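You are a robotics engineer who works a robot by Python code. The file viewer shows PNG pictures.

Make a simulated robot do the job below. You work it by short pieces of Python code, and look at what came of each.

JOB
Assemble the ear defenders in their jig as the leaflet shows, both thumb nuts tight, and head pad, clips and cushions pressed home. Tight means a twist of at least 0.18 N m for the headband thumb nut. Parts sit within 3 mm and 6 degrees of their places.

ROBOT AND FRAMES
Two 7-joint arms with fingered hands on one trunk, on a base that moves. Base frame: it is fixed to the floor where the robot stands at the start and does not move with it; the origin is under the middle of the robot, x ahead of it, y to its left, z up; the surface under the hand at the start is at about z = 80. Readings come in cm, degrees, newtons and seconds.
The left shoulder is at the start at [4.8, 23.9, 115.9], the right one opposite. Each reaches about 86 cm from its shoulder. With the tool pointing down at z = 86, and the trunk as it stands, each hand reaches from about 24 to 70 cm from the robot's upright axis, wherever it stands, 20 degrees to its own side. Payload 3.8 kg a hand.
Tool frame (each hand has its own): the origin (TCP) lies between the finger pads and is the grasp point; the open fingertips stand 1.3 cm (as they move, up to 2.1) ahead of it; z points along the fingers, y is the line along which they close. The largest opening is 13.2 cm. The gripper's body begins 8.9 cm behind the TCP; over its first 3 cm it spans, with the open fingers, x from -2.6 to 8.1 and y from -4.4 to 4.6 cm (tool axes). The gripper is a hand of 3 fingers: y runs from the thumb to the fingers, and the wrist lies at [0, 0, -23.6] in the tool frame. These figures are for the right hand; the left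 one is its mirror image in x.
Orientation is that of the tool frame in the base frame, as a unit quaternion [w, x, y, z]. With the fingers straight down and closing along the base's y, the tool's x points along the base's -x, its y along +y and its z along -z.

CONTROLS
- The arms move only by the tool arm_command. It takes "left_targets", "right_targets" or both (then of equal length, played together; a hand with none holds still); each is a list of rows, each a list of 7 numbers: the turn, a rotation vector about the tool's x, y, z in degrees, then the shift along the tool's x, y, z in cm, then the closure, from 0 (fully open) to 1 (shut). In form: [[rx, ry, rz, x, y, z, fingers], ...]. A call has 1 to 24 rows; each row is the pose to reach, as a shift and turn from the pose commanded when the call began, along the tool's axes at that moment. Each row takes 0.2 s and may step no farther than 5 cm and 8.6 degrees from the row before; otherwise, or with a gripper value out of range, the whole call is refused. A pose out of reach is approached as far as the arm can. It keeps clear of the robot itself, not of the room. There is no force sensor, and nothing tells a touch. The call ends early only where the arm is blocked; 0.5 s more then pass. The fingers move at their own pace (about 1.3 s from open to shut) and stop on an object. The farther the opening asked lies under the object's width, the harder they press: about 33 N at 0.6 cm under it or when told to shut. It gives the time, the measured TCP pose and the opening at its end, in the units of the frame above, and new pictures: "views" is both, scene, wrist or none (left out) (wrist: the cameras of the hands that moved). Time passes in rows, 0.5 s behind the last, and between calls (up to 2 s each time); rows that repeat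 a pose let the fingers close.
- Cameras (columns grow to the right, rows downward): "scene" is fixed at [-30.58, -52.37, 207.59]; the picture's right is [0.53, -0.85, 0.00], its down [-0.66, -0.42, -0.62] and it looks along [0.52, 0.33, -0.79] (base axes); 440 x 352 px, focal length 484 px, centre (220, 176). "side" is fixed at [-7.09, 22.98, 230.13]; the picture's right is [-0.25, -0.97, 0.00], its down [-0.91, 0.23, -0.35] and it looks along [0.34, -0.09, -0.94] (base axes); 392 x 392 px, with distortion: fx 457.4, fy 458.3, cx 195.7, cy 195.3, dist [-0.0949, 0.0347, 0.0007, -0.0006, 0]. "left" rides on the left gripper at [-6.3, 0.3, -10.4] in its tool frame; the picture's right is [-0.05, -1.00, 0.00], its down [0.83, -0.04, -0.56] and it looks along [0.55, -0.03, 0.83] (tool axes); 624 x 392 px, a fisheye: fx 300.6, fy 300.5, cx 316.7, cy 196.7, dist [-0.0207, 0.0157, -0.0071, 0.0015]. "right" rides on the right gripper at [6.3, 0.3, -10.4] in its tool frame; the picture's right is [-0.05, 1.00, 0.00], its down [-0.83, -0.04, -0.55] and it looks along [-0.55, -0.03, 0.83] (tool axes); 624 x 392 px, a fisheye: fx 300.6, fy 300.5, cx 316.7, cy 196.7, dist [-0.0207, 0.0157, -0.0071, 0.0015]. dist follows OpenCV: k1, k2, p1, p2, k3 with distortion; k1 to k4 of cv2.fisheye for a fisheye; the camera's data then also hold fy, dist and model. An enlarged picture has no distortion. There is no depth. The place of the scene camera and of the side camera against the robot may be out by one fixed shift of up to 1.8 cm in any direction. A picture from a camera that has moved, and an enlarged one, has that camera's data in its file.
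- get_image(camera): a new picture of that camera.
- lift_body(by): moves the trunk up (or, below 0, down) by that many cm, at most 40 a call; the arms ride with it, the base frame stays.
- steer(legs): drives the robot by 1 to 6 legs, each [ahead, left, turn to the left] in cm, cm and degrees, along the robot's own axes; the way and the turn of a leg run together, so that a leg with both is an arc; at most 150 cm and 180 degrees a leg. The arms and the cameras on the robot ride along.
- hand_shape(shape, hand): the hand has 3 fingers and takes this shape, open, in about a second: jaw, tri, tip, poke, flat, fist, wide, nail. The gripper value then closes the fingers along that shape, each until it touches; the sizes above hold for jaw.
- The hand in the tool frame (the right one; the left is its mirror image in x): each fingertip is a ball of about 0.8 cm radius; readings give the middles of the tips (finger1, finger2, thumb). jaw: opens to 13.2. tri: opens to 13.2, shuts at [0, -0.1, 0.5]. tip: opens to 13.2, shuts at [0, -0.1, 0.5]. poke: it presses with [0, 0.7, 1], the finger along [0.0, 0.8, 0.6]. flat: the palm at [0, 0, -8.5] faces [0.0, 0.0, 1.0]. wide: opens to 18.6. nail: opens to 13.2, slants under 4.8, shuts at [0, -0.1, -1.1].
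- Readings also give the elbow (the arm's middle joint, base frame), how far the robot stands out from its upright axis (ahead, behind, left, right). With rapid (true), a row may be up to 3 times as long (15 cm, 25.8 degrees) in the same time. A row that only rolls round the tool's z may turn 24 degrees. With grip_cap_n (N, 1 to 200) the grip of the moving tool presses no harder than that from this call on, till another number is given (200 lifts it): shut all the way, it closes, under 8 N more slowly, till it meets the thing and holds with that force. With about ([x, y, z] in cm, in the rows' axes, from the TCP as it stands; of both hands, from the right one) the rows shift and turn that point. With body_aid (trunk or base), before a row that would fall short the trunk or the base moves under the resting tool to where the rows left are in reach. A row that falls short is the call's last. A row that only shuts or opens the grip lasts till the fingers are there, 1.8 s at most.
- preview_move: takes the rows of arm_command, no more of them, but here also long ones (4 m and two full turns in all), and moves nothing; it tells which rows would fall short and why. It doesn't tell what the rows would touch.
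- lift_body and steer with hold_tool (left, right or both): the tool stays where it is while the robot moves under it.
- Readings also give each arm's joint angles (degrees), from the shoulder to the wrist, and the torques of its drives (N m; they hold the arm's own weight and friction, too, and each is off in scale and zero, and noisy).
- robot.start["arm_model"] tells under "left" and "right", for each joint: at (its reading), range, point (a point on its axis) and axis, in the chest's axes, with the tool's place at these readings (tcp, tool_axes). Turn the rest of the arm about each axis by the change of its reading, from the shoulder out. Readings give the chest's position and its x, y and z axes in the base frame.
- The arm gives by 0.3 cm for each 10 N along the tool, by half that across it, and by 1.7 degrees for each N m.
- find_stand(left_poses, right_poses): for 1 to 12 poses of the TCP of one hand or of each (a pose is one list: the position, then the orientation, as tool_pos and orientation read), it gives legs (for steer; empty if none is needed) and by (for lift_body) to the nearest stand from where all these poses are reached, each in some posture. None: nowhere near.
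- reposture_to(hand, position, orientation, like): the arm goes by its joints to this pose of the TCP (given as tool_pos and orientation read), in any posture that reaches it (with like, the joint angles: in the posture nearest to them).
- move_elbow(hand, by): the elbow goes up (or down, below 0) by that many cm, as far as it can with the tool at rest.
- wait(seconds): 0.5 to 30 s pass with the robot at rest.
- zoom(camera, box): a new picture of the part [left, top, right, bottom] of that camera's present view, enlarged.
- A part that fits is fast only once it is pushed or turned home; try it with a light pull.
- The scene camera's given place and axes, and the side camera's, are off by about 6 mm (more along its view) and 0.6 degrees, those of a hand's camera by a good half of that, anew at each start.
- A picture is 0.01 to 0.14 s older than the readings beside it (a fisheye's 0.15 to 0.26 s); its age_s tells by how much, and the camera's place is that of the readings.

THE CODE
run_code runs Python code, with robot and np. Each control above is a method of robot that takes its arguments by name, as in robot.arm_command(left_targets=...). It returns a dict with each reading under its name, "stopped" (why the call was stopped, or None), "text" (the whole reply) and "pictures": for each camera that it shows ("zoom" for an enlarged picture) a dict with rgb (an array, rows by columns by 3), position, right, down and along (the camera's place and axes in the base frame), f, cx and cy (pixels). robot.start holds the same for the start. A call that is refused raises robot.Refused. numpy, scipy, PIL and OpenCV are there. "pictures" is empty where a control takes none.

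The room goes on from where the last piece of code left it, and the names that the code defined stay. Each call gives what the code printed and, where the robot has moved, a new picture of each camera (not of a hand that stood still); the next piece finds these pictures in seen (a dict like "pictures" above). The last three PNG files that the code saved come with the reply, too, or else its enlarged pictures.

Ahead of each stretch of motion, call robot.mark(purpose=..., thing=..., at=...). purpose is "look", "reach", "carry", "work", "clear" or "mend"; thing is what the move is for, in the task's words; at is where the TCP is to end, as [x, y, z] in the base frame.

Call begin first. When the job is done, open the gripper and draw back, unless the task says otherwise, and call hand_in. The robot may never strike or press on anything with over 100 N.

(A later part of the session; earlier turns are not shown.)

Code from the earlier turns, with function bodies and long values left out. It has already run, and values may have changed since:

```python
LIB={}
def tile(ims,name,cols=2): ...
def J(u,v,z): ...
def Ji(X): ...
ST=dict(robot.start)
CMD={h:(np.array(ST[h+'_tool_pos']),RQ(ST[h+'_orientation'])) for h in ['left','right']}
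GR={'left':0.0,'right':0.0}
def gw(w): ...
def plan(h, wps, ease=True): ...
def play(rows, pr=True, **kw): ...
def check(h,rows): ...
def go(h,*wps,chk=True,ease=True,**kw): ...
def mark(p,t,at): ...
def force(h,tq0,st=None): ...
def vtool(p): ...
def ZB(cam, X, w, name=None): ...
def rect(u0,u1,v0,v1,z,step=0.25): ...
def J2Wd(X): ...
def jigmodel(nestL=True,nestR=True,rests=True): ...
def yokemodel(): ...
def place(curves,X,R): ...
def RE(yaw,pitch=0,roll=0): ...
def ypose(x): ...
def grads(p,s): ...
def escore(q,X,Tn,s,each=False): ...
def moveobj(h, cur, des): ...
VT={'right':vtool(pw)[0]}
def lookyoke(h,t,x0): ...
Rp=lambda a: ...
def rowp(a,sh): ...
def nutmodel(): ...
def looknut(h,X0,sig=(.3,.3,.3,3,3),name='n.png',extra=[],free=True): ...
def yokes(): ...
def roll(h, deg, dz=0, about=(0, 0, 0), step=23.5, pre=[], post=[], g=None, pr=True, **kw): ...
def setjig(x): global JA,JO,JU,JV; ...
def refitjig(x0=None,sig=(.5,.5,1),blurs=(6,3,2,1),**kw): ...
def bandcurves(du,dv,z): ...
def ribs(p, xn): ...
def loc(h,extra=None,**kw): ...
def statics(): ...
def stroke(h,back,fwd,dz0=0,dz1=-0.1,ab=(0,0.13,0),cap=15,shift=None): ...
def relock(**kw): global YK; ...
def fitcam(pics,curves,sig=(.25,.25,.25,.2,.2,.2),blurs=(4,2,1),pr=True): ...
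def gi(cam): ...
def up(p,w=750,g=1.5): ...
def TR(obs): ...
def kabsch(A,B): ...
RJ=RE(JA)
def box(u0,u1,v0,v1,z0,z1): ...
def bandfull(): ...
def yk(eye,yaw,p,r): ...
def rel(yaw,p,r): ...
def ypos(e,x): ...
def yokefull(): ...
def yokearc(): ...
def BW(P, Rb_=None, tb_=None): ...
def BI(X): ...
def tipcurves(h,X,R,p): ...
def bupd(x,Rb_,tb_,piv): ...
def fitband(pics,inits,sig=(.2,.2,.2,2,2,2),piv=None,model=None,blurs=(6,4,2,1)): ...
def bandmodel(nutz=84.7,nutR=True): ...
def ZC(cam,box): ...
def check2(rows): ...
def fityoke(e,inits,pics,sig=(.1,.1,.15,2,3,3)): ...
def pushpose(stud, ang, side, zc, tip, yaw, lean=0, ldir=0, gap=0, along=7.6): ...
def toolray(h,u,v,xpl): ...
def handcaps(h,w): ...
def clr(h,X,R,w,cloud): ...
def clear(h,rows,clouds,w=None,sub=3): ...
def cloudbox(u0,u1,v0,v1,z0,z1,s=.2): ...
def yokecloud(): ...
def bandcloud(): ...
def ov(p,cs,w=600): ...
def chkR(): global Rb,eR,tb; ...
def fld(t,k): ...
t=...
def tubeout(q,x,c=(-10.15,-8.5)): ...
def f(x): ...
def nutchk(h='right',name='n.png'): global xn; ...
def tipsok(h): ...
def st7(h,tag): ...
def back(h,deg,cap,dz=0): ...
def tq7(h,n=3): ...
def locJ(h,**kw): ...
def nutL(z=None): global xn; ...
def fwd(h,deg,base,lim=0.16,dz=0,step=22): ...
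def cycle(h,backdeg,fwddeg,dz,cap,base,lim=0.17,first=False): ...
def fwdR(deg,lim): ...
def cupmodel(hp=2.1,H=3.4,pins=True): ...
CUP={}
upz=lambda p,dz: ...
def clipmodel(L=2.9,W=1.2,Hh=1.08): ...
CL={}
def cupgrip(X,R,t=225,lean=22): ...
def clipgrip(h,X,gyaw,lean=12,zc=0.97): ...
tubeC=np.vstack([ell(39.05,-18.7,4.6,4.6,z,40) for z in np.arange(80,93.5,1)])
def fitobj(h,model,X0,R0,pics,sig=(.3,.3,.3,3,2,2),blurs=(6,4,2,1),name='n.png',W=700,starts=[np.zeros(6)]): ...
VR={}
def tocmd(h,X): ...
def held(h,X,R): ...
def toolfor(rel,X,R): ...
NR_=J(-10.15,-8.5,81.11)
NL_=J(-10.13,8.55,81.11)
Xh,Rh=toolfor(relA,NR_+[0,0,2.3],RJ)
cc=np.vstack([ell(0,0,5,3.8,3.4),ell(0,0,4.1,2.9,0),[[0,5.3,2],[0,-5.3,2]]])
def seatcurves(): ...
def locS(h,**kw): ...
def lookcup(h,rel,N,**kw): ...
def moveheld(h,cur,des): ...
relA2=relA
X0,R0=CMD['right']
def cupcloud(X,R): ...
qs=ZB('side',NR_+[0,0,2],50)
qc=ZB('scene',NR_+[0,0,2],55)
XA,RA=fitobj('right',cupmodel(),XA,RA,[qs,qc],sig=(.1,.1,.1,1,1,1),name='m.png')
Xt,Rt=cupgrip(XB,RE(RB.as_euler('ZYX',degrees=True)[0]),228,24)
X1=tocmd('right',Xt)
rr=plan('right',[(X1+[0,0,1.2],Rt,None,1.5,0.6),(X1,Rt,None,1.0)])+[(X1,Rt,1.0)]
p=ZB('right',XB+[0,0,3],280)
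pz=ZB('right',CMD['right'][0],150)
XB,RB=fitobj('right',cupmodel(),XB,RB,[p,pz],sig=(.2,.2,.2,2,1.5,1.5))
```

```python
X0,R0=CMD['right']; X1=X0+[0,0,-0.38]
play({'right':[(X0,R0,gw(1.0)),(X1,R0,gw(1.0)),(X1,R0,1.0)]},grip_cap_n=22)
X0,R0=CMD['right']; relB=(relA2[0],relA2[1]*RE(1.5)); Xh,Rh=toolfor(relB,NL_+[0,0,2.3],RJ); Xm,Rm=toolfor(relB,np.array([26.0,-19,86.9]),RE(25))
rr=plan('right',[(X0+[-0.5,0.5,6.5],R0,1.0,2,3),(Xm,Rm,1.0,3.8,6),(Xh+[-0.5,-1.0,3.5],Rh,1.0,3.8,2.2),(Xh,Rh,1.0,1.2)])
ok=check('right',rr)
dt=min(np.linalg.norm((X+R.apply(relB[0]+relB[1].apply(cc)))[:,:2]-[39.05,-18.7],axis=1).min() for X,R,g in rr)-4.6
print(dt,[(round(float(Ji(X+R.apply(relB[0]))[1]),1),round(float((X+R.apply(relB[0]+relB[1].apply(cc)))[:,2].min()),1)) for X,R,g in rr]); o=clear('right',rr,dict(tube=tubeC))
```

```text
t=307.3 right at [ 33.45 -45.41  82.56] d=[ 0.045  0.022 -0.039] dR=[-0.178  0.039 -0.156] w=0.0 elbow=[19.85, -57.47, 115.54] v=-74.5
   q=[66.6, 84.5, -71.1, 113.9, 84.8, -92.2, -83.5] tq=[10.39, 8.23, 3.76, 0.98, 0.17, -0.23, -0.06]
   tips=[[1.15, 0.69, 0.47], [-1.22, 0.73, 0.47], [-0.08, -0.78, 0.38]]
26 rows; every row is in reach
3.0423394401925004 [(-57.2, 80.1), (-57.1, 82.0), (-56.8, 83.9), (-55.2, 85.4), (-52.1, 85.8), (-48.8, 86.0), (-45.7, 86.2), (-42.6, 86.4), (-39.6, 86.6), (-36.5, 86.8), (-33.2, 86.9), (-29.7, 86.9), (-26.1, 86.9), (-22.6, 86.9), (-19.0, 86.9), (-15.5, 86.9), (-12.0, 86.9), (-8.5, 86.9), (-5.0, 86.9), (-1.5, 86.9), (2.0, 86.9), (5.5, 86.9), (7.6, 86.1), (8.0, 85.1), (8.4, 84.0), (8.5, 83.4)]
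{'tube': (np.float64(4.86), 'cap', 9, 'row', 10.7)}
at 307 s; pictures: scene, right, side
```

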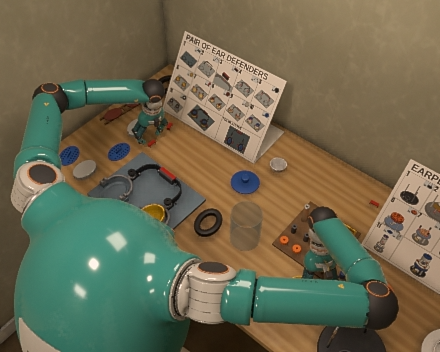

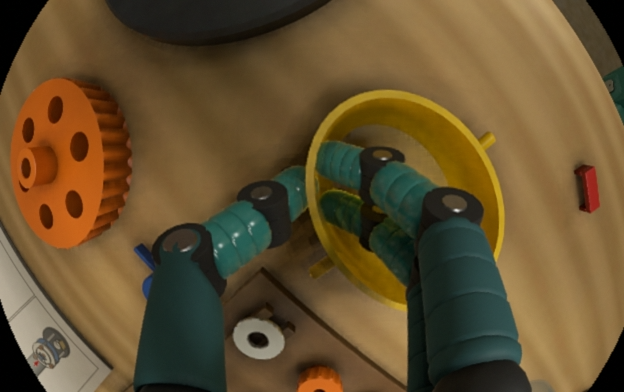

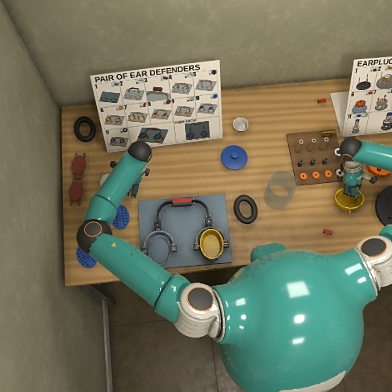

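```python
rr=plan('right',[(X0+[-0.5,0.5,6.5],R0,1.0,2.2,3),(Xm,Rm,1.0,4.3,6),(Xh+[-0.5,-1.0,3.5],Rh,1.0,4.3,2.2),(Xh,Rh,1.0,1.3)])
assert check('right',rr); mark('carry','cup',Xh-[0,0,2.2]); play({'right':rr})
```

```text
24 rows; every row is in reach
t=312.6 right at [27.1  22.6  85.99] d=[ 0.149 -0.192 -0.022] dR=[-0.107 -0.221  0.119] w=0.0 elbow=[34.25, -16.36, 107.73] v=-31.6
   q=[92.5, 1.5, -74.7, 84.5, 80.5, -65.1, 55.2] tq=[14.7, 2.38, 5.24, 2.37, 0.13, 0.61, -0.08]
   tips=[[1.15, 0.69, 0.47], [-1.22, 0.73, 0.47], [-0.08, -0.78, 0.38]]
at 313 s; pictures: scene, right, side
```

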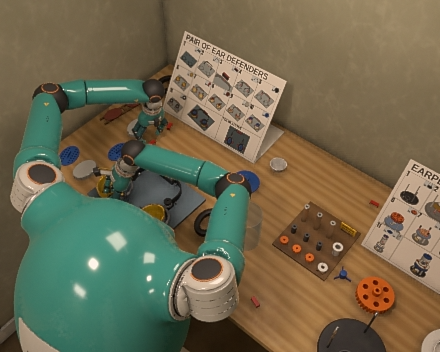

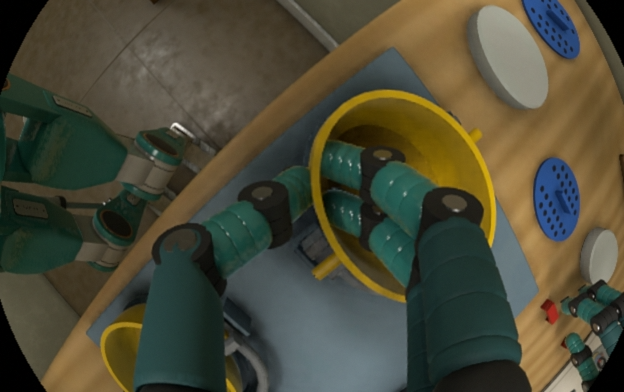

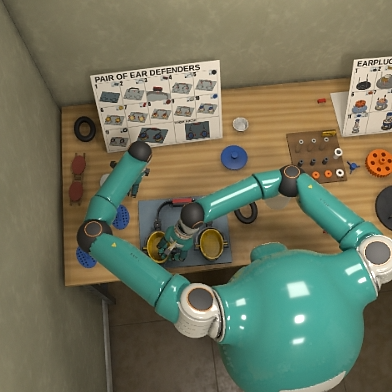

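```python
XB,RB=lookcup('right',relB,NL_,nestL=False,nestR=False); print([Ji(XB+RB.apply([0,s*4.7,2.05])) for s in (1,-1)])
```

```text
cam fit [ 0.006 -0.303  0.172  0.041  0.051 -0.023] score 653 tool [26.853 22.599 85.994] vs cmd [-0.098 -0.194 -0.017] [-0.15  -0.119  0.314]
score 1094 at [30.352 24.762 83.532] J [-10.336   8.301  83.532] ypr [-11.097   0.058  -0.864]
  in tool [-1.955  3.652  2.414] tool vs cmd [-0.098 -0.194 -0.017]
off nest [-0.206 -0.249  2.422] ypr in jig [-1.446  0.058 -0.864]
[array([-10.214,  13.03 ,  85.511]), array([-10.451,   3.634,  85.653])]
at 313 s; pictures: m.png
```

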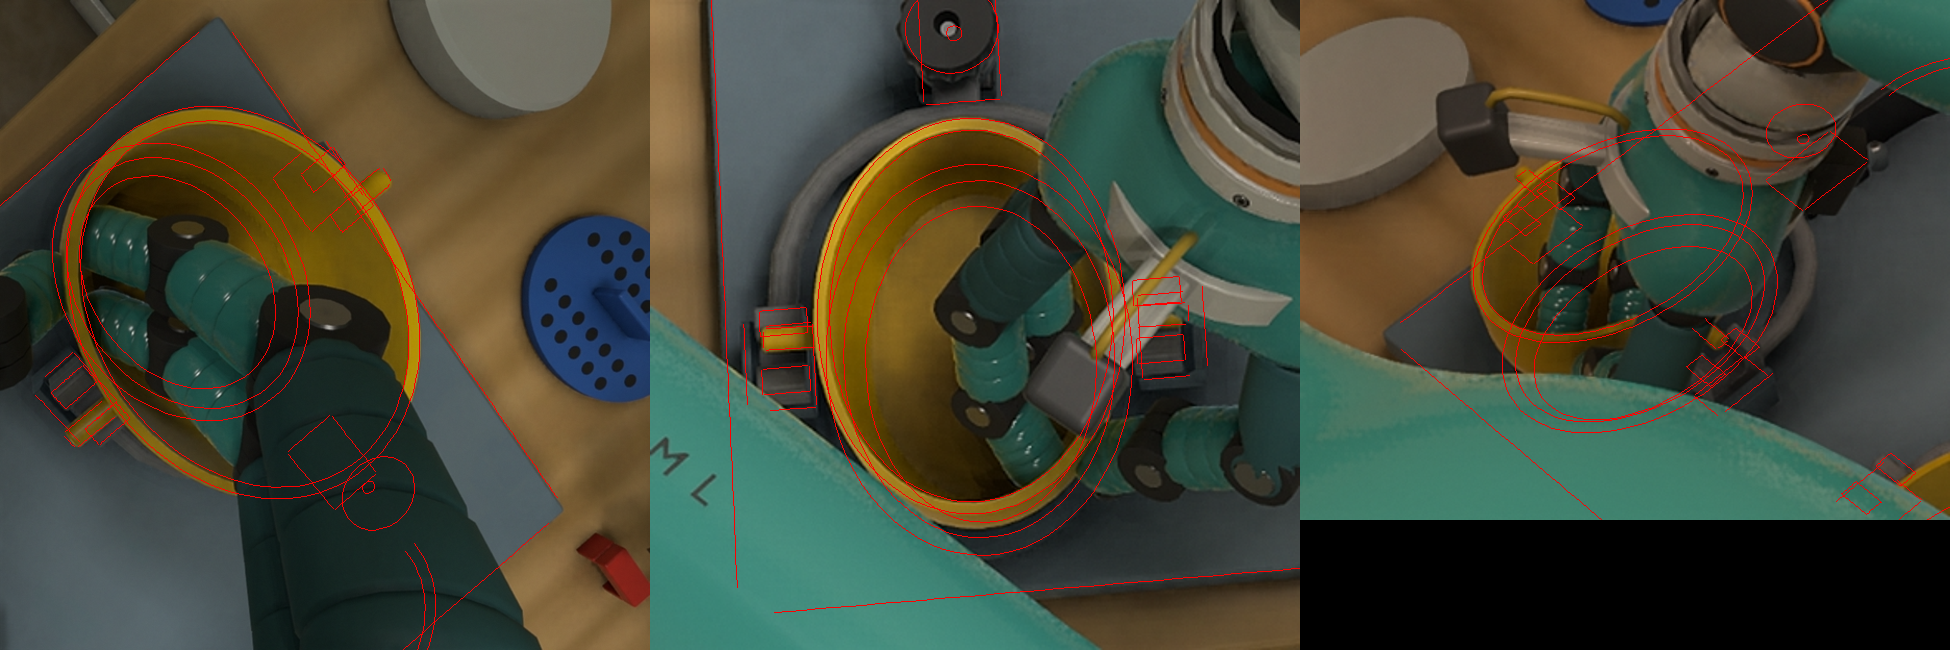

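```python
relB=held('right',XB,RB)
X1,R1=moveheld('right',(XB,RB),(NL_+[0,0,1.35],RJ)); print(X1-CMD['right'][0])
go('right',(X1,R1,1.0,0.4))
```

```text
[ 0.292  0.088 -1.118]
4 rows; every row is in reach
t=313.7 right at [27.2  22.95 84.8 ] d=[-0.043  0.07  -0.094] dR=[-0.175  0.095 -0.159] w=0.0 elbow=[33.74, -16.8, 106.81] v=-32.1
   q=[91.2, 1.1, -75.3, 82.8, 80.2, -63.9, 52.5] tq=[14.54, 1.75, 4.69, 2.59, 0.21, 0.55, -0.04]
   tips=[[1.15, 0.69, 0.47], [-1.22, 0.73, 0.47], [-0.08, -0.78, 0.38]]
at 314 s; pictures: scene, right, side
```

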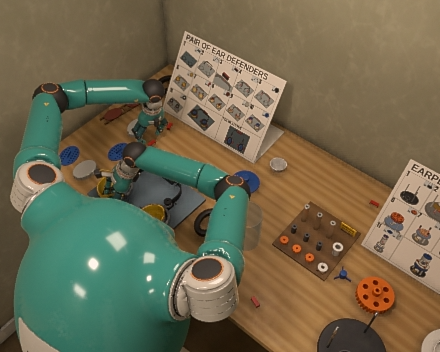

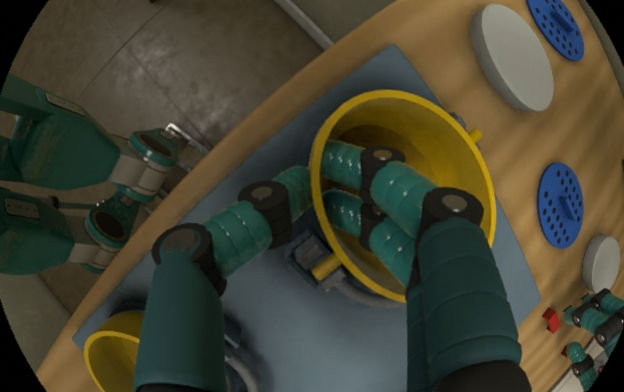

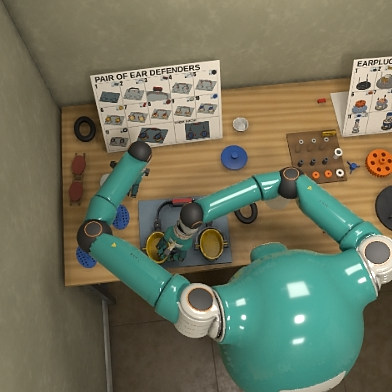

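```python
XB,RB=lookcup('right',relB,NL_,nestL=False,nestR=False); print([Ji(XB+RB.apply([0,s*4.7,2.05])) for s in (1,-1)])
```

```text
cam fit [-0.047 -0.156 -0.063 -0.101  0.037  0.157] score 585 tool [27.095 22.872 84.925] vs cmd [-0.147 -0.008  0.031] [-0.177  0.006 -0.324]
score 1111 at [30.594 25.121 82.474] J [-10.157   8.695  82.474] ypr [-9.99  -0.346  0.022]
  in tool [-1.982  3.669  2.432] tool vs cmd [-0.147 -0.008  0.031]
off nest [-0.027  0.145  1.364] ypr in jig [-0.339 -0.346  0.022]
[array([-10.142,  13.394,  84.526]), array([-10.198,   3.995,  84.522])]
at 314 s; pictures: m.png
```

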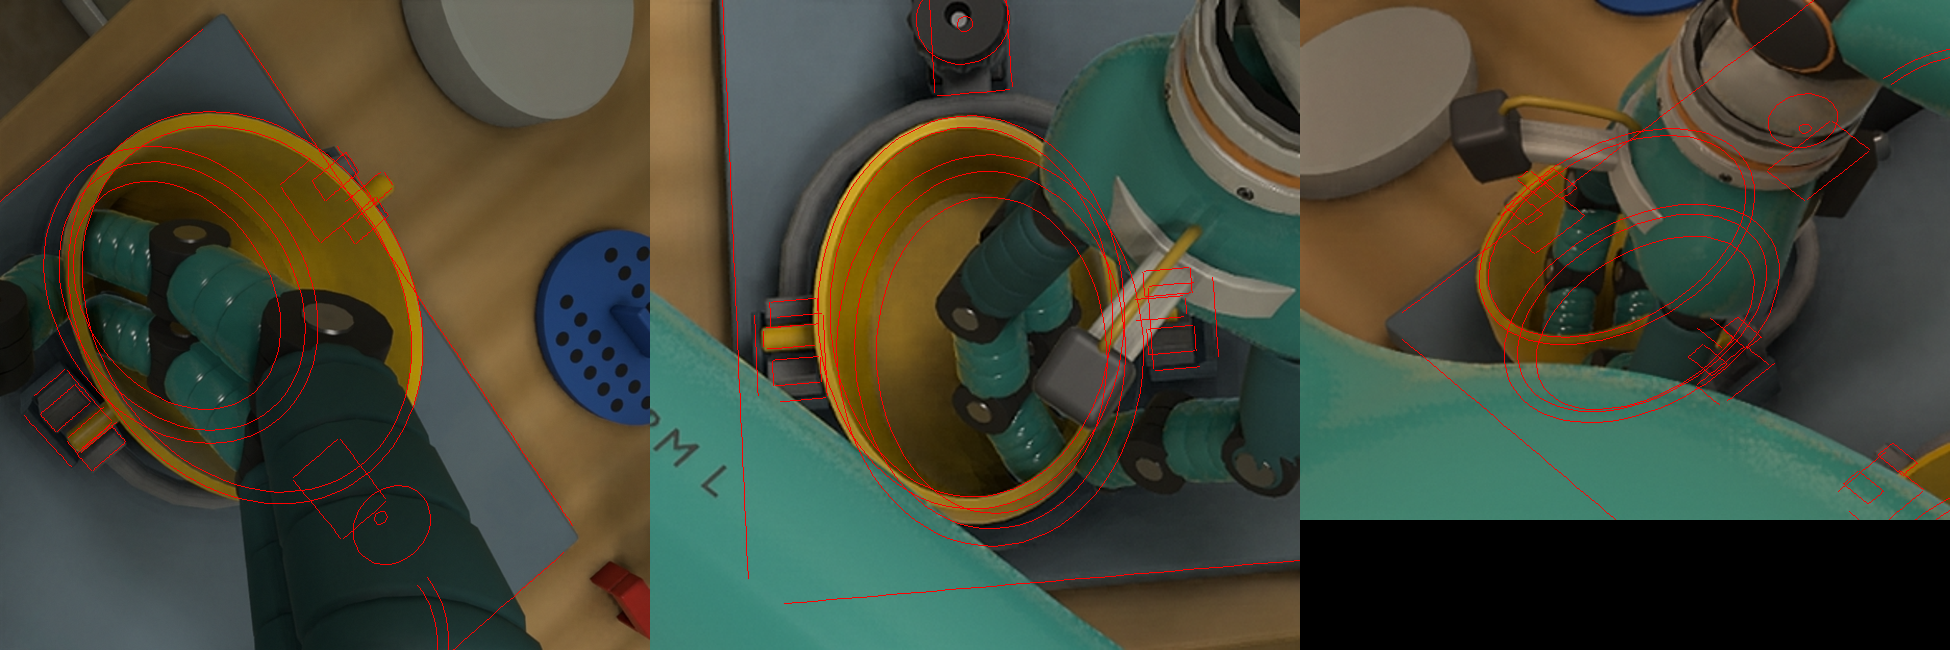

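```python
X0,R0=CMD['right']; X1=X0+RJ.apply([0,-0.08,-1.25]); tq0=list(ST['right_joint torques'])
go('right',(X1,R0,1.0,0.35)); print(force('right',tq0))
```

```text
5 rows; every row is in reach
t=315.2 right at [27.28 22.9  83.82] d=[0.051 0.099 0.176] dR=[ 0.051 -0.007 -0.096] w=0.0 elbow=[33.93, -16.82, 106.59] v=-32.1
   q=[90.6, 1.0, -76.7, 82.2, 80.1, -62.2, 51.7] tq=[13.07, 1.79, 3.54, 2.53, 0.1, 0.38, -0.09]
   tips=[[1.15, 0.69, 0.47], [-1.22, 0.73, 0.47], [-0.08, -0.78, 0.38]]
[ 0.186 -0.59   3.907 -0.103 -0.019 -0.04 ]
at 315 s; pictures: scene, right, side
```

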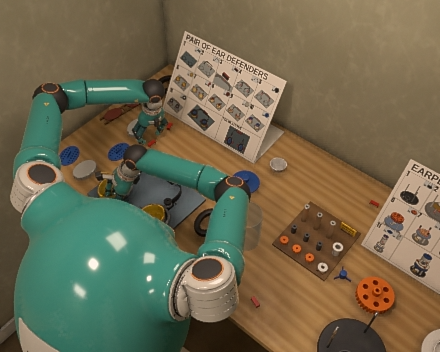

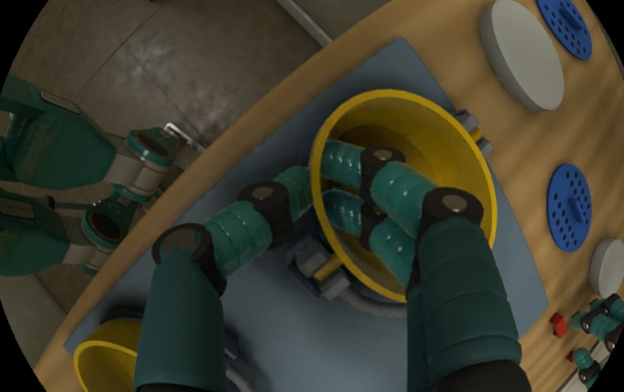

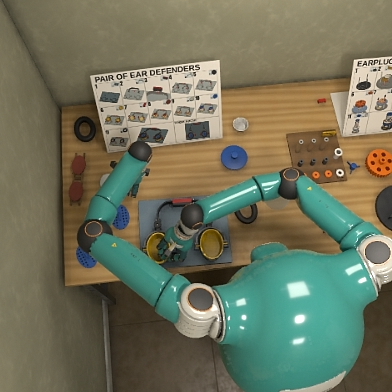

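```python
XB,RB=lookcup('right',relB,NL_,nestL=False,nestR=False); print([Ji(XB+RB.apply([0,s*4.7,2.05])) for s in (1,-1)])
```

```text
cam fit [-0.067 -0.365  0.117 -0.021  0.14  -0.029] score 807 tool [27.136 22.842 83.781] vs cmd [-0.093  0.041  0.137] [ 0.146 -0.065 -0.086]
score 1147 at [30.678 25.109 81.393] J [-10.072   8.698  81.393] ypr [-9.816 -0.914 -0.21 ]
  in tool [-2.002  3.704  2.378] tool vs cmd [-0.093  0.041  0.137]
off nest [0.058 0.148 0.283] ypr in jig [-0.165 -0.914 -0.21 ]
[array([-10.091,  13.405,  83.425]), array([-10.119,   4.005,  83.46 ])]
at 315 s; pictures: m.png
```

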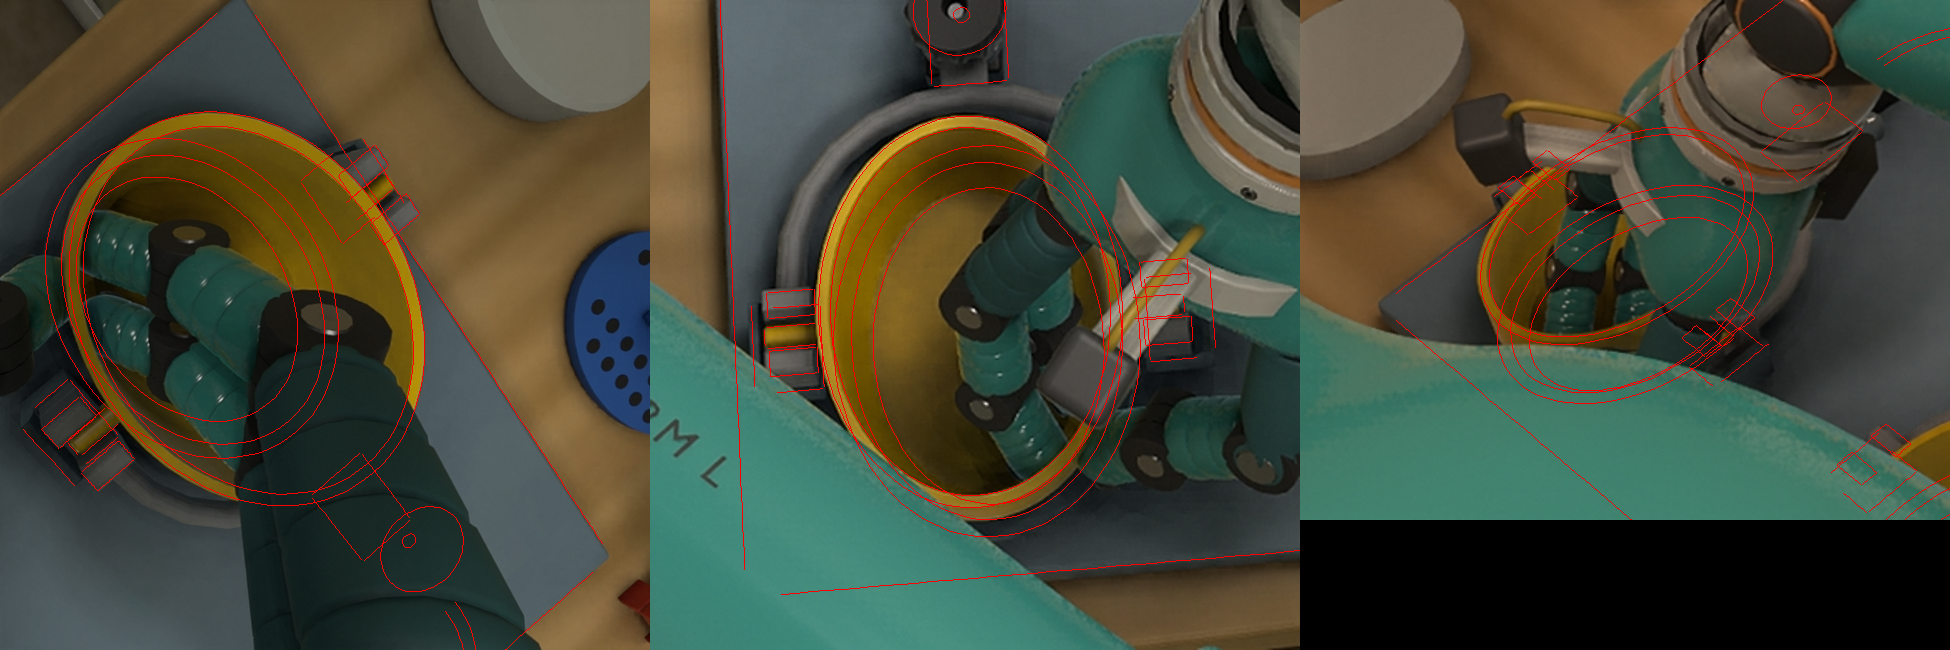

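```python
def clipfull(L=2.9,W=1.2,Hh=1.08):
    c=rect(-L/2,L/2,-W/2,W/2,Hh,.05)
    return c
p=ZB('left',CL['1'][:3]+[0,0,1],100)
Xc,Rc=fitobj('left',clipfull(),CL['1'][:3],RE(CL['1'][3]),[p],sig=(.3,.3,.2,3,.3,.3),W=900)
ps=locS('left',nestL=False,nestR=False)
Xc,Rc=fitobj('left',clipfull(),CL['1'][:3],RE(CL['1'][3]),[p,LIB['clip1'][0]],sig=(.3,.3,.2,3,.3,.3),W=900,name='m.png')
```

```text
score 390 at [54.503 28.02  79.917] J [12.927 15.561 79.917] ypr [-9.127  0.035  0.2  ]
  in tool [ 1.395 -0.314  4.266] tool vs cmd [-0.085 -0.04   0.086]
cam fit [-0.076 -0.001  0.036  0.186 -0.109 -0.097] score 701 tool [54.566 28.577 84.343] vs cmd [-0.17   0.021  0.044] [ 0.14  -0.118 -0.069]
score 689 at [54.509 28.132 80.058] J [12.914 15.673 80.058] ypr [-9.094  0.024  0.199]
  in tool [ 1.287 -0.376  4.095] tool vs cmd [-0.17   0.021  0.044]
at 315 s; pictures: n.png, m.png
```

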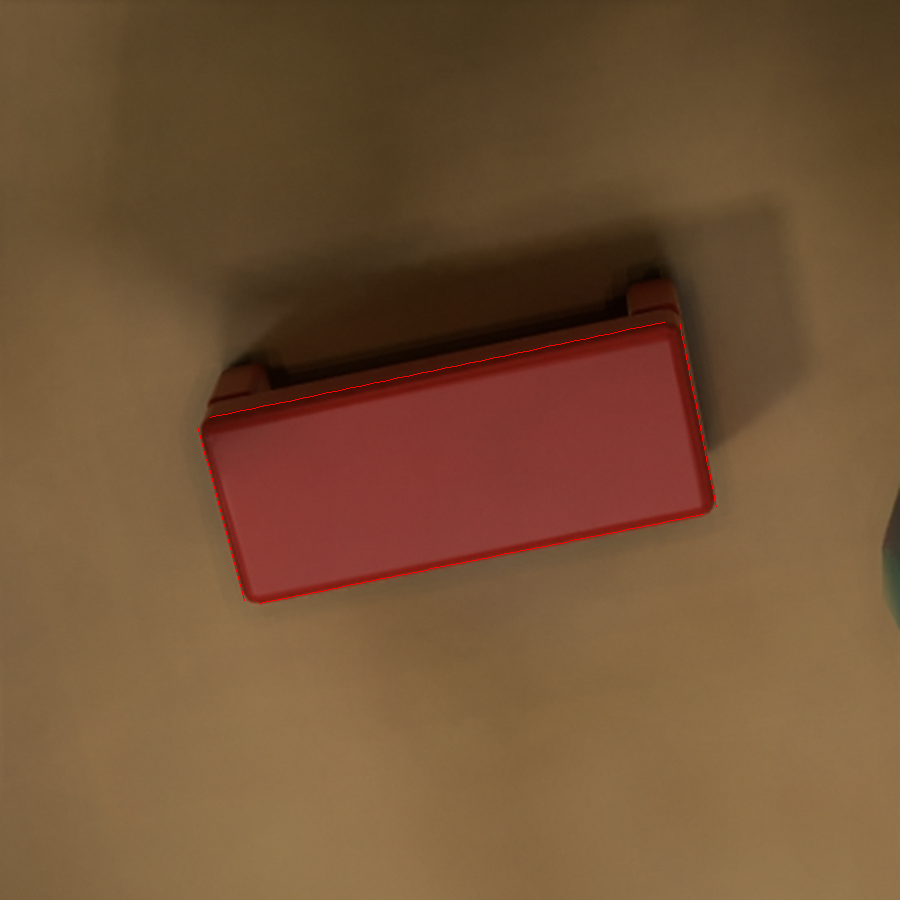

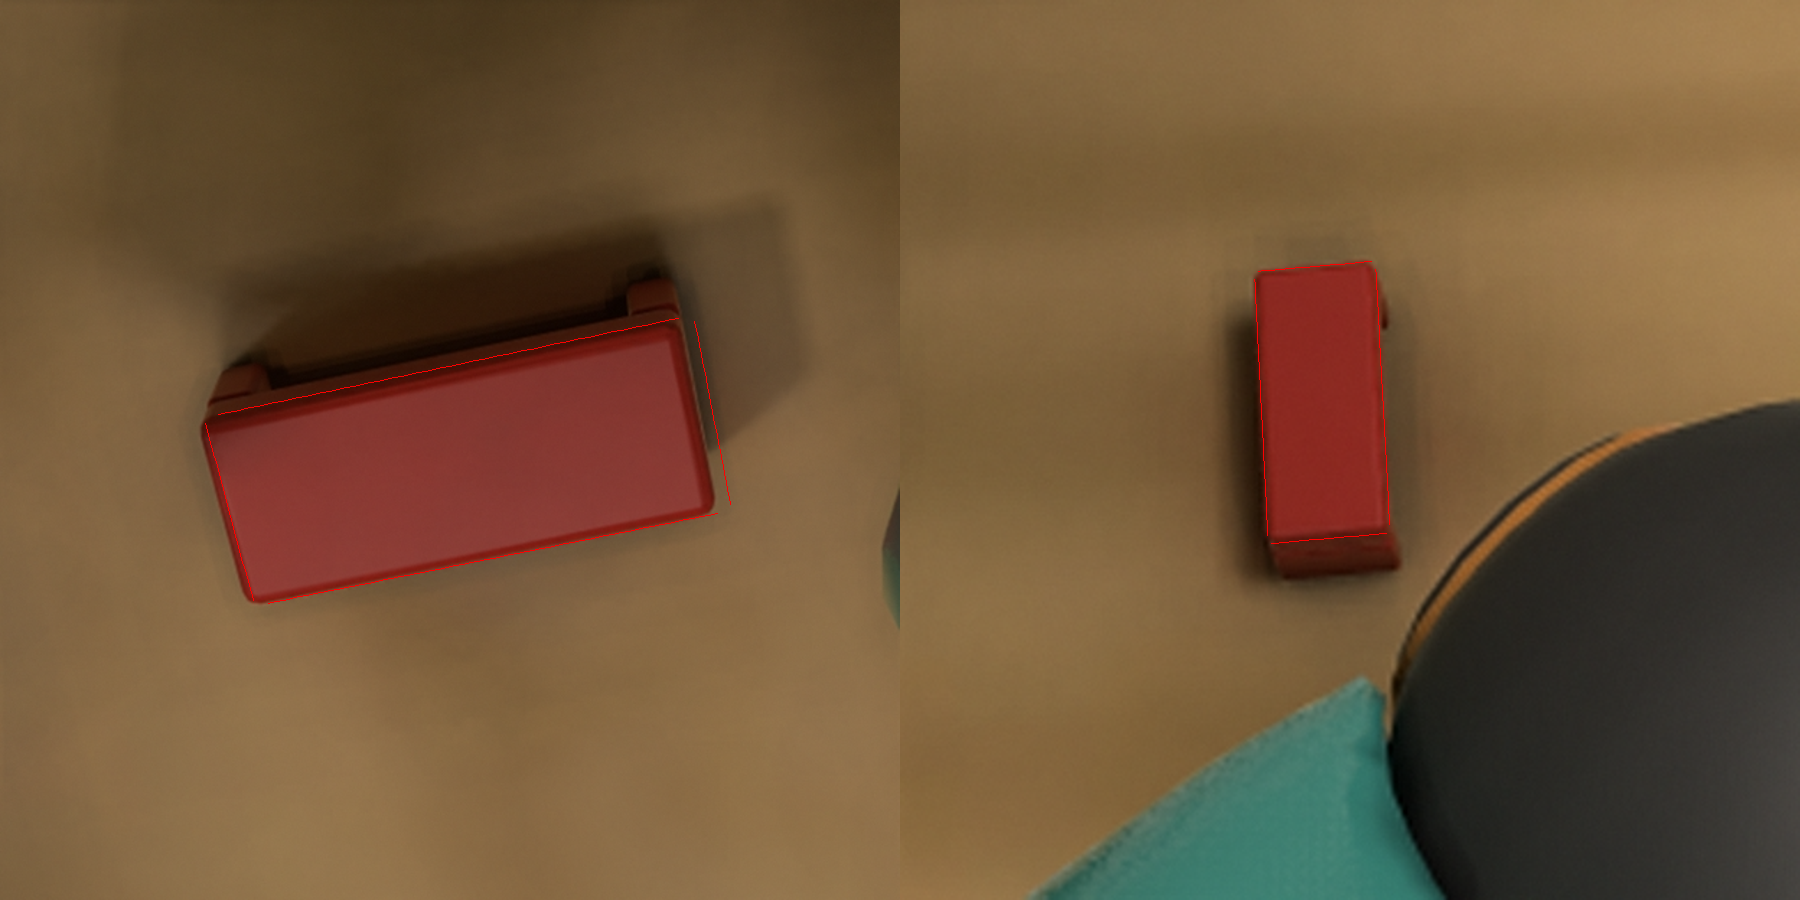

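```python
X0,R0=CMD['right']; X1=X0+RJ.apply([-0.03,-0.2,0.06])
p3=clipgrip('right',CL['3'][:3],CL['3'][3],24)
rr=[((X0+X1)/2,R0,1.0),(X1,R0,1.0),(X1,R0,1.0)]+[(X1,R0,gw(2.4))]*3
CMD_=CMD['right']; CMD['right']=(X1,R0); g_=GR['right']; GR['right']=gw(2.4)
rr+=plan('right',[(X1+[0.1,0,4.6],R0,gw(2.4),2.5,2),(np.array([24.5,-12,88.5]),p3[1],gw(4.4),4.3,5),(p3[0]+[0,0,4.4],p3[1],gw(4.4),4.3,1.2),(p3[0]+[0,0,2.6],p3[1],gw(4.4),1.5)])
CMD['right']=CMD_; GR['right']=g_
Xc=np.array([54.49,28.1,80.03]); Xt,Rt=clipgrip('left',Xc,-9.1,12); XL1=tocmd('left',Xt); print(XL1-CMD['left'][0])
XL0,RL0=CMD['left']
rl=[(XL0,RL0,GR['left'])]*(len(rr)-6)+plan('left',[(XL1+[0,0,0.9],Rt,gw(4.0),1.0,0.4),(XL1,Rt,gw(4.0),0.6)])
ok=check2({'left':rl,'right':rr}); o=clear('right',rr[6:],dict(tube=tubeC,cupA=cupcloud(NR_+[0,0,.15],RJ),cupB=cupcloud(NL_+[0,0,.15],RJ)),w=2.6); print(len(rr),len(rl))
```

```text
[ 0.161 -0.043 -2.764]
23 rows; ['every row is in reach']
{'tube': (np.float64(5.28), 'cap', 9, 'row', 12.3), 'cupA': (np.float64(2.02), 'cap', 10, 'row', 4.3), 'cupB': (np.float64(1.0), 'cap', 10, 'row', 0.3)}
23 22
at 315 s; pictures: scene, side
```

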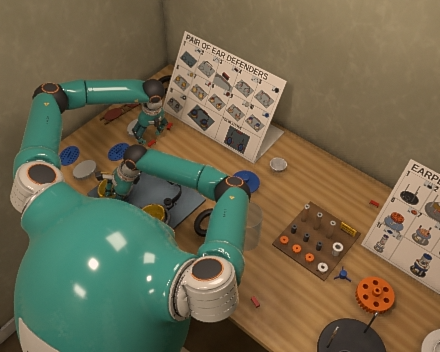

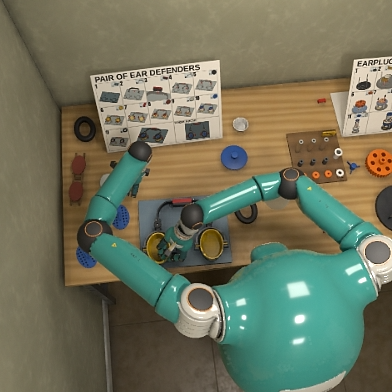

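```python
mark('reach','clip',Xt); tqL0=list(ST['left_joint torques'])
play({'left':rl,'right':rr}); print(force('left',tqL0))
```

```text
t=321.1 left at [54.75 28.58 81.58] d=[-0.147  0.066  0.044] dR=[ 0.079 -0.18   0.034] w=4.07 elbow=[30.11, 39.54, 113.33] v=22.8
   q=[81.8, 60.9, -77.6, 82.4, -103.0, 80.1, 16.6] tq=[13.08, 5.97, 5.34, 0.11, 0.04, 0.1, -0.14]
   tips=[[-1.25, 2.86, 0.53], [1.22, 2.83, 0.48], [-0.01, -2.84, 0.42]]
t=321.1 right at [ 22.27 -31.6   84.13] d=[ 0.115  0.001 -0.152] dR=[ 0.117 -0.306  0.14 ] w=4.43 elbow=[15.97, -59.15, 118.1] v=-76.8
   q=[60.9, 92.7, -70.3, 136.0, 100.5, -68.7, -24.7] tq=[7.9, 8.93, 3.38, 2.23, 0.46, -0.02, 0.0]
   tips=[[1.2, 3.01, 0.55], [-1.22, 3.07, 0.5], [-0.02, -3.14, 0.41]]
[ 0.537  0.194  2.346 -0.035  0.011  0.034]
at 321 s; pictures: scene, right, left, side
```

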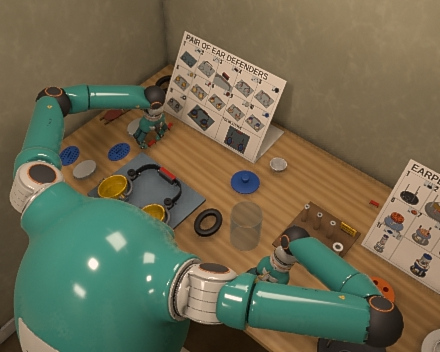

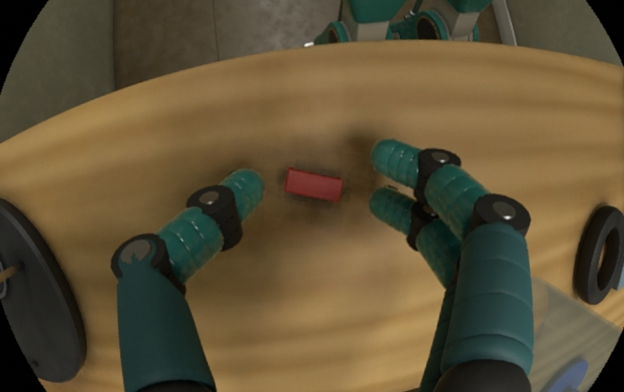

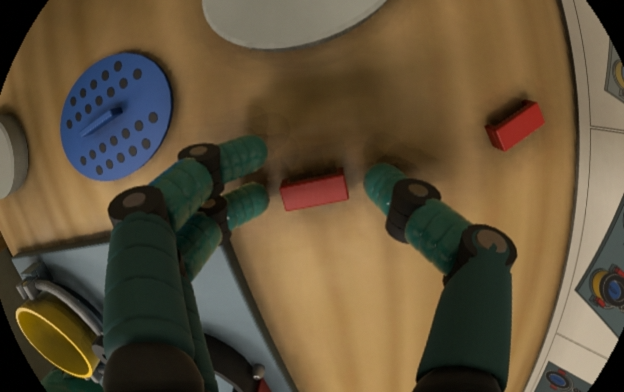

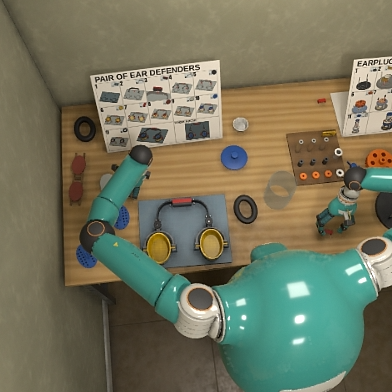

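```python
def clipintool(h,Xc,Rc,extra=[],sig=(.2,.2,.12,3,.5,.5),name='n.png',w=110):
    p=ZB(h,Xc+[0,0,1],w); X,R=fitobj(h,clipfull(2.87),Xc,Rc,[p]+extra,sig=sig,name=None)
    Xv,Rv=vtool(p); print('  tips in clip frame',[np.round(R.inv().apply(Xv+Rv.apply(t)-X),2) for t in ST[h+'_fingertips']])
    if name: tile([ov(q,place(clipfull(2.87),X,R)+tipcurves(h,Xv,Rv,q),700) for q in [p]+extra],name,3)
    return X,R
ps=locS('left',nestL=False,nestR=False)
Xc1,Rc1=clipintool('left',Xc,RE(-9.1))
Xc3,Rc3=clipintool('right',CL['3'][:3],RE(CL['3'][3]),sig=(.3,.3,.25,3,.5,.5),name='a.png')
qs=ZB('side',NL_+[0,0,2],50); qc=ZB('scene',NL_+[0,0,2],55)
XB,RB=fitobj('right',cupmodel(),XB,RB,[qs,qc],sig=(.1,.1,.1,1,1,1),name='m.png')
```

```text
cam fit [-0.084 -0.04   0.043 -0.015  0.065  0.122] score 285 tool [54.756 28.494 81.643] vs cmd [-0.141 -0.019  0.107] [-0.228 -0.2   -0.105]
score 357 at [54.495 28.014 79.956] J [12.92  15.554 79.956] ypr [-9.364  0.247  0.423]
  in tool [ 0.869 -0.054  1.545] tool vs cmd [-0.141 -0.019  0.107]
  tips in clip frame [array([-2.24,  2.58,  1.54]), array([-2.88,  0.23,  1.11]), array([ 2.91, -0.14,  1.14])]
score 371 at [ 22.749 -31.595  80.402] J [ -8.383 -48.533  80.402] ypr [61.397  0.098 -0.062]
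  in tool [-1.83  -0.275  3.608] tool vs cmd [ 0.291 -0.114  0.162]
  tips in clip frame [array([2.3 , 2.25, 4.36]), array([3.03, 0.12, 3.47]), array([-3.26, -0.45,  3.29])]
score 1359 at [30.539 25.082 81.495] J [-10.204   8.648  81.495] ypr [-9.081 -0.011  0.194]
at 321 s; pictures: m.png
```

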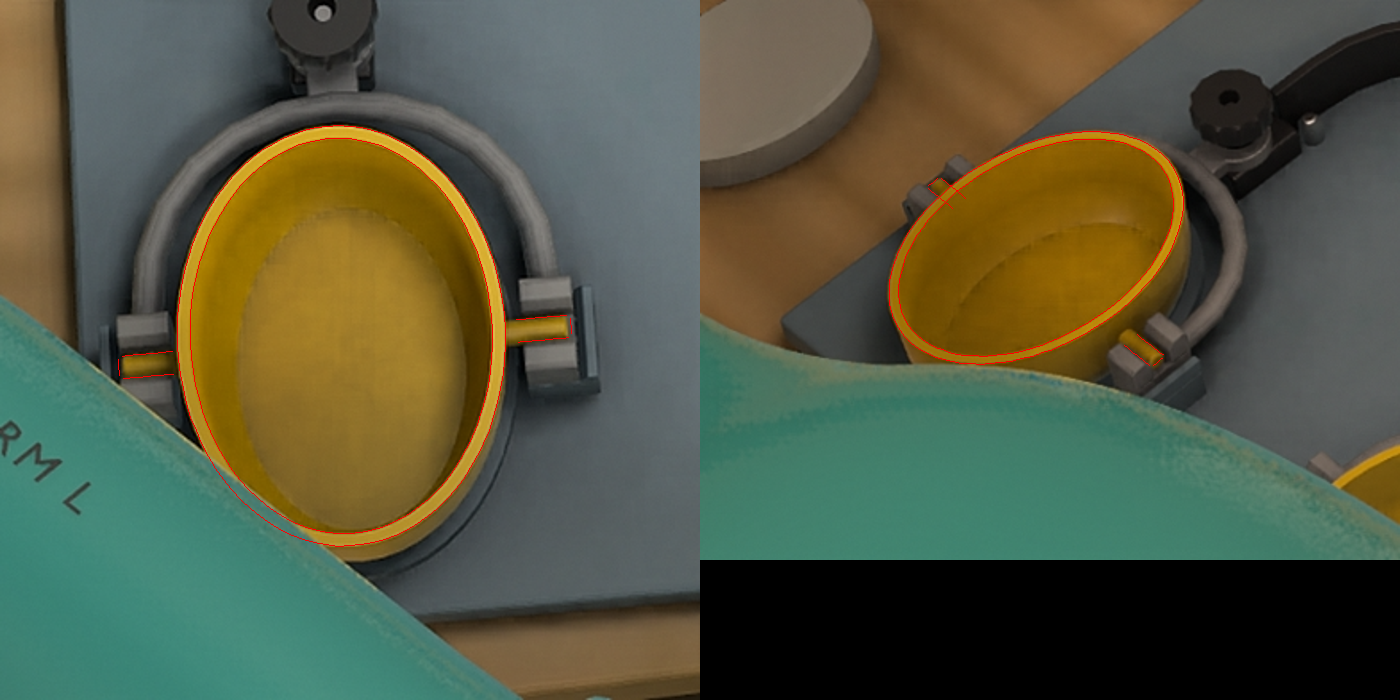

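```python
X0,R0=CMD['left']; X1=X0+[0,0,-0.14]
play({'left':[(X1,R0,GR['left']),(X1,R0,1.0)]},grip_cap_n=6); print(force('left',tqL0))
```

```text
t=322.6 left at [54.87 28.5  81.73] d=[-0.027 -0.014  0.334] dR=[-0.27  -0.267  0.019] w=2.13 elbow=[30.11, 39.54, 113.33] v=22.8
   q=[81.8, 60.8, -77.5, 82.3, -103.0, 79.9, 16.6] tq=[11.76, 6.55, 4.77, 0.2, 0.07, 0.32, -0.16]
   tips=[[-1.23, 1.43, 0.64], [1.22, 2.25, 0.47], [0.02, -2.14, 0.41]]
[ 1.552 -0.94   3.658  0.038  0.063  0.068]
at 323 s; pictures: scene, left, side
```

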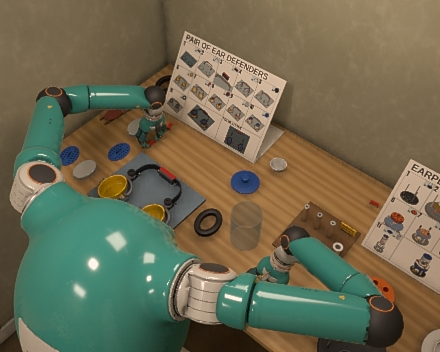

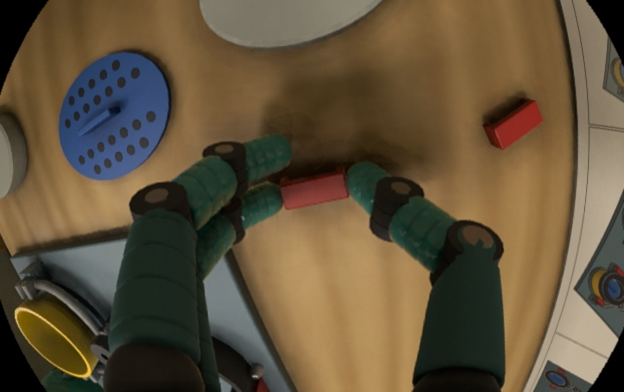

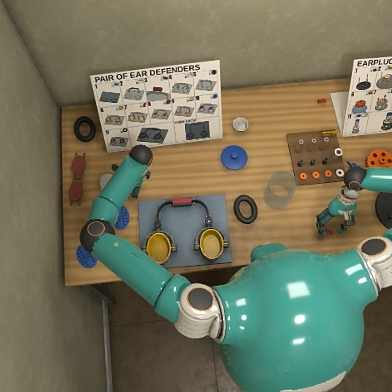

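```python
Xc1,Rc1=clipintool('left',Xc1,Rc1,w=130)
```

```text
score 329 at [54.462 27.972 79.93 ] J [12.895 15.507 79.93 ] ypr [-8.809  0.375  0.476]
  in tool [ 0.907 -0.069  1.734] tool vs cmd [-0.184 -0.063  0.416]
  tips in clip frame [array([-0.86,  2.2 ,  1.55]), array([-2.33,  0.09,  1.28]), array([2.22, 0.01, 1.38])]
at 323 s; pictures: none, as the robot has not moved
```

```python
FK_={'LO':J(-10.14,13.26,83.94),'LI':J(-10.14,3.85,83.94),'RI':J(-10.17,-3.8,83.94),'RO':J(-10.15,-13.2,83.94)}
relC=(np.array([0.85,-0.06,1.6]),held('left',Xc1,RE(-9.0))[1])
X0,R0=CMD['left']; Xh,Rh=toolfor(relC,FK_['LO']+[0,0,1.4],RJ)
go('left',(X0+[0,0,2.6],R0,1.0,0.9),ease=False)
t=np.array(ST['left_fingertips']); assert t[1,1]-t[2,1]>3.7
rl=plan('left',[(X0+[-3,0,7],R0,1.0,3,3),(Xh+[1,0.3,1.8],Rh,1.0,4,1.5),(Xh,Rh,1.0,1.2)])
assert check('left',rl); mark('carry','clip',Xh-[0,0,2.1]); play({'left':rl})
```

```text
3 rows; every row is in reach
t=323.7 left at [54.89 28.41 84.02] d=[-0.007 -0.104  0.024] dR=[-0.043  0.013  0.052] w=1.57 elbow=[30.17, 39.57, 113.98] v=22.9
   q=[83.7, 61.9, -76.7, 83.4, -101.6, 82.6, 16.3] tq=[14.55, 6.89, 6.72, -0.09, -0.12, 0.15, -0.14]
   tips=[[-1.24, 0.28, 0.32], [1.19, 2.15, 0.59], [0.02, -1.84, 0.36]]
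10 rows; every row is in reach
t=326.1 left at [31.44 30.09 87.1 ] d=[-0.182  0.022  0.021] dR=[ 0.052 -0.031 -0.017] w=1.46 elbow=[16.15, 49.17, 120.83] v=30.0
   q=[75.4, 94.6, -76.2, 140.2, -105.2, 80.1, 41.4] tq=[6.92, 6.87, 5.05, 0.42, -0.06, 0.06, -0.15]
   tips=[[-1.18, 0.15, 0.3], [1.19, 2.15, 0.59], [0.02, -1.84, 0.36]]
at 326 s; pictures: scene, left, side
```

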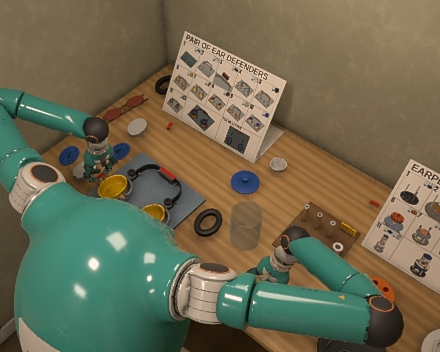

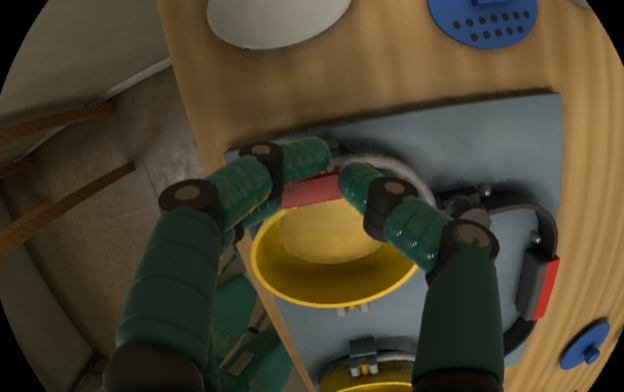

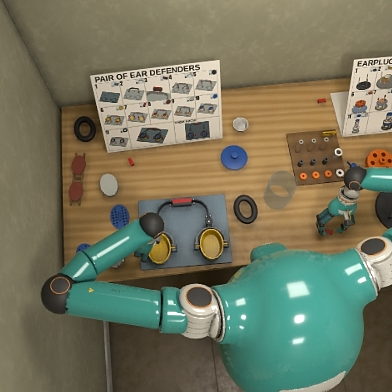

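```python
CUPS={'R':(XA.copy(),RA),'L':(XB.copy(),RB)}
def cupcurves(): return place(cupmodel(),*CUPS['R'])+place(cupmodel(),*CUPS['L'])
def locC(h): return loc(h,seatcurves()+cupcurves(),nestL=False,nestR=False)
def forkmodel(): return [c for a_ in (1,-1) for c in rect(*sorted((a_*.42,a_*1.08)),-.6,.6,0,.06)]
def lookclip(h,rel,key,fork=True,others=('side','scene')):
    ps=locC(h); VR[h]=vtool(ps[0])[1]; X=VT[h]+VR[h].apply(rel[0]); R=VR[h]*rel[1]; F=FK_[key]
    p=ZB(h,(X+F)/2+[0,0,.5],120); ex=[ZB(c,F+[0,0,1],22 if c in('side','scene') else 60) for c in others]
    X,R=fitobj(h,clipfull(2.87),X,R,[p]+ex,sig=(.15,.15,.15,3,3,3),name=None)
    print('off fork',Ji(X)-Ji(F),'ypr in jig',(RJ.inv()*R).as_euler('ZYX',degrees=True))
    legs=[np.array([[a_*1.43,b_*.6,1.08],[a_*1.43,b_*.6,0]]) for a_ in(1,-1) for b_ in (1,-1)]
    tile([ov(q,place(clipfull(2.87)+legs,X,R)+place(forkmodel(),F,RJ),650) for q in [p]+ex],'m.png',3); return X,R
Xc1,Rc1=lookclip('left',relC,'LO')
```

```text
cam fit [ 0.065 -0.243  0.06  -0.179 -0.04   0.09 ] score 1810 tool [31.445 30.085 87.192] vs cmd [-0.177  0.018  0.113] [-0.143  0.004 -0.129]
score 658 at [31.    29.831 85.664] J [-10.546  13.406  85.664] ypr [-9.192 -2.735  0.958]
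  in tool [0.719 0.214 1.426] tool vs cmd [-0.177  0.018  0.113]
off fork [-0.406  0.146  1.724] ypr in jig [ 0.459 -2.735  0.958]
at 326 s; pictures: m.png
```

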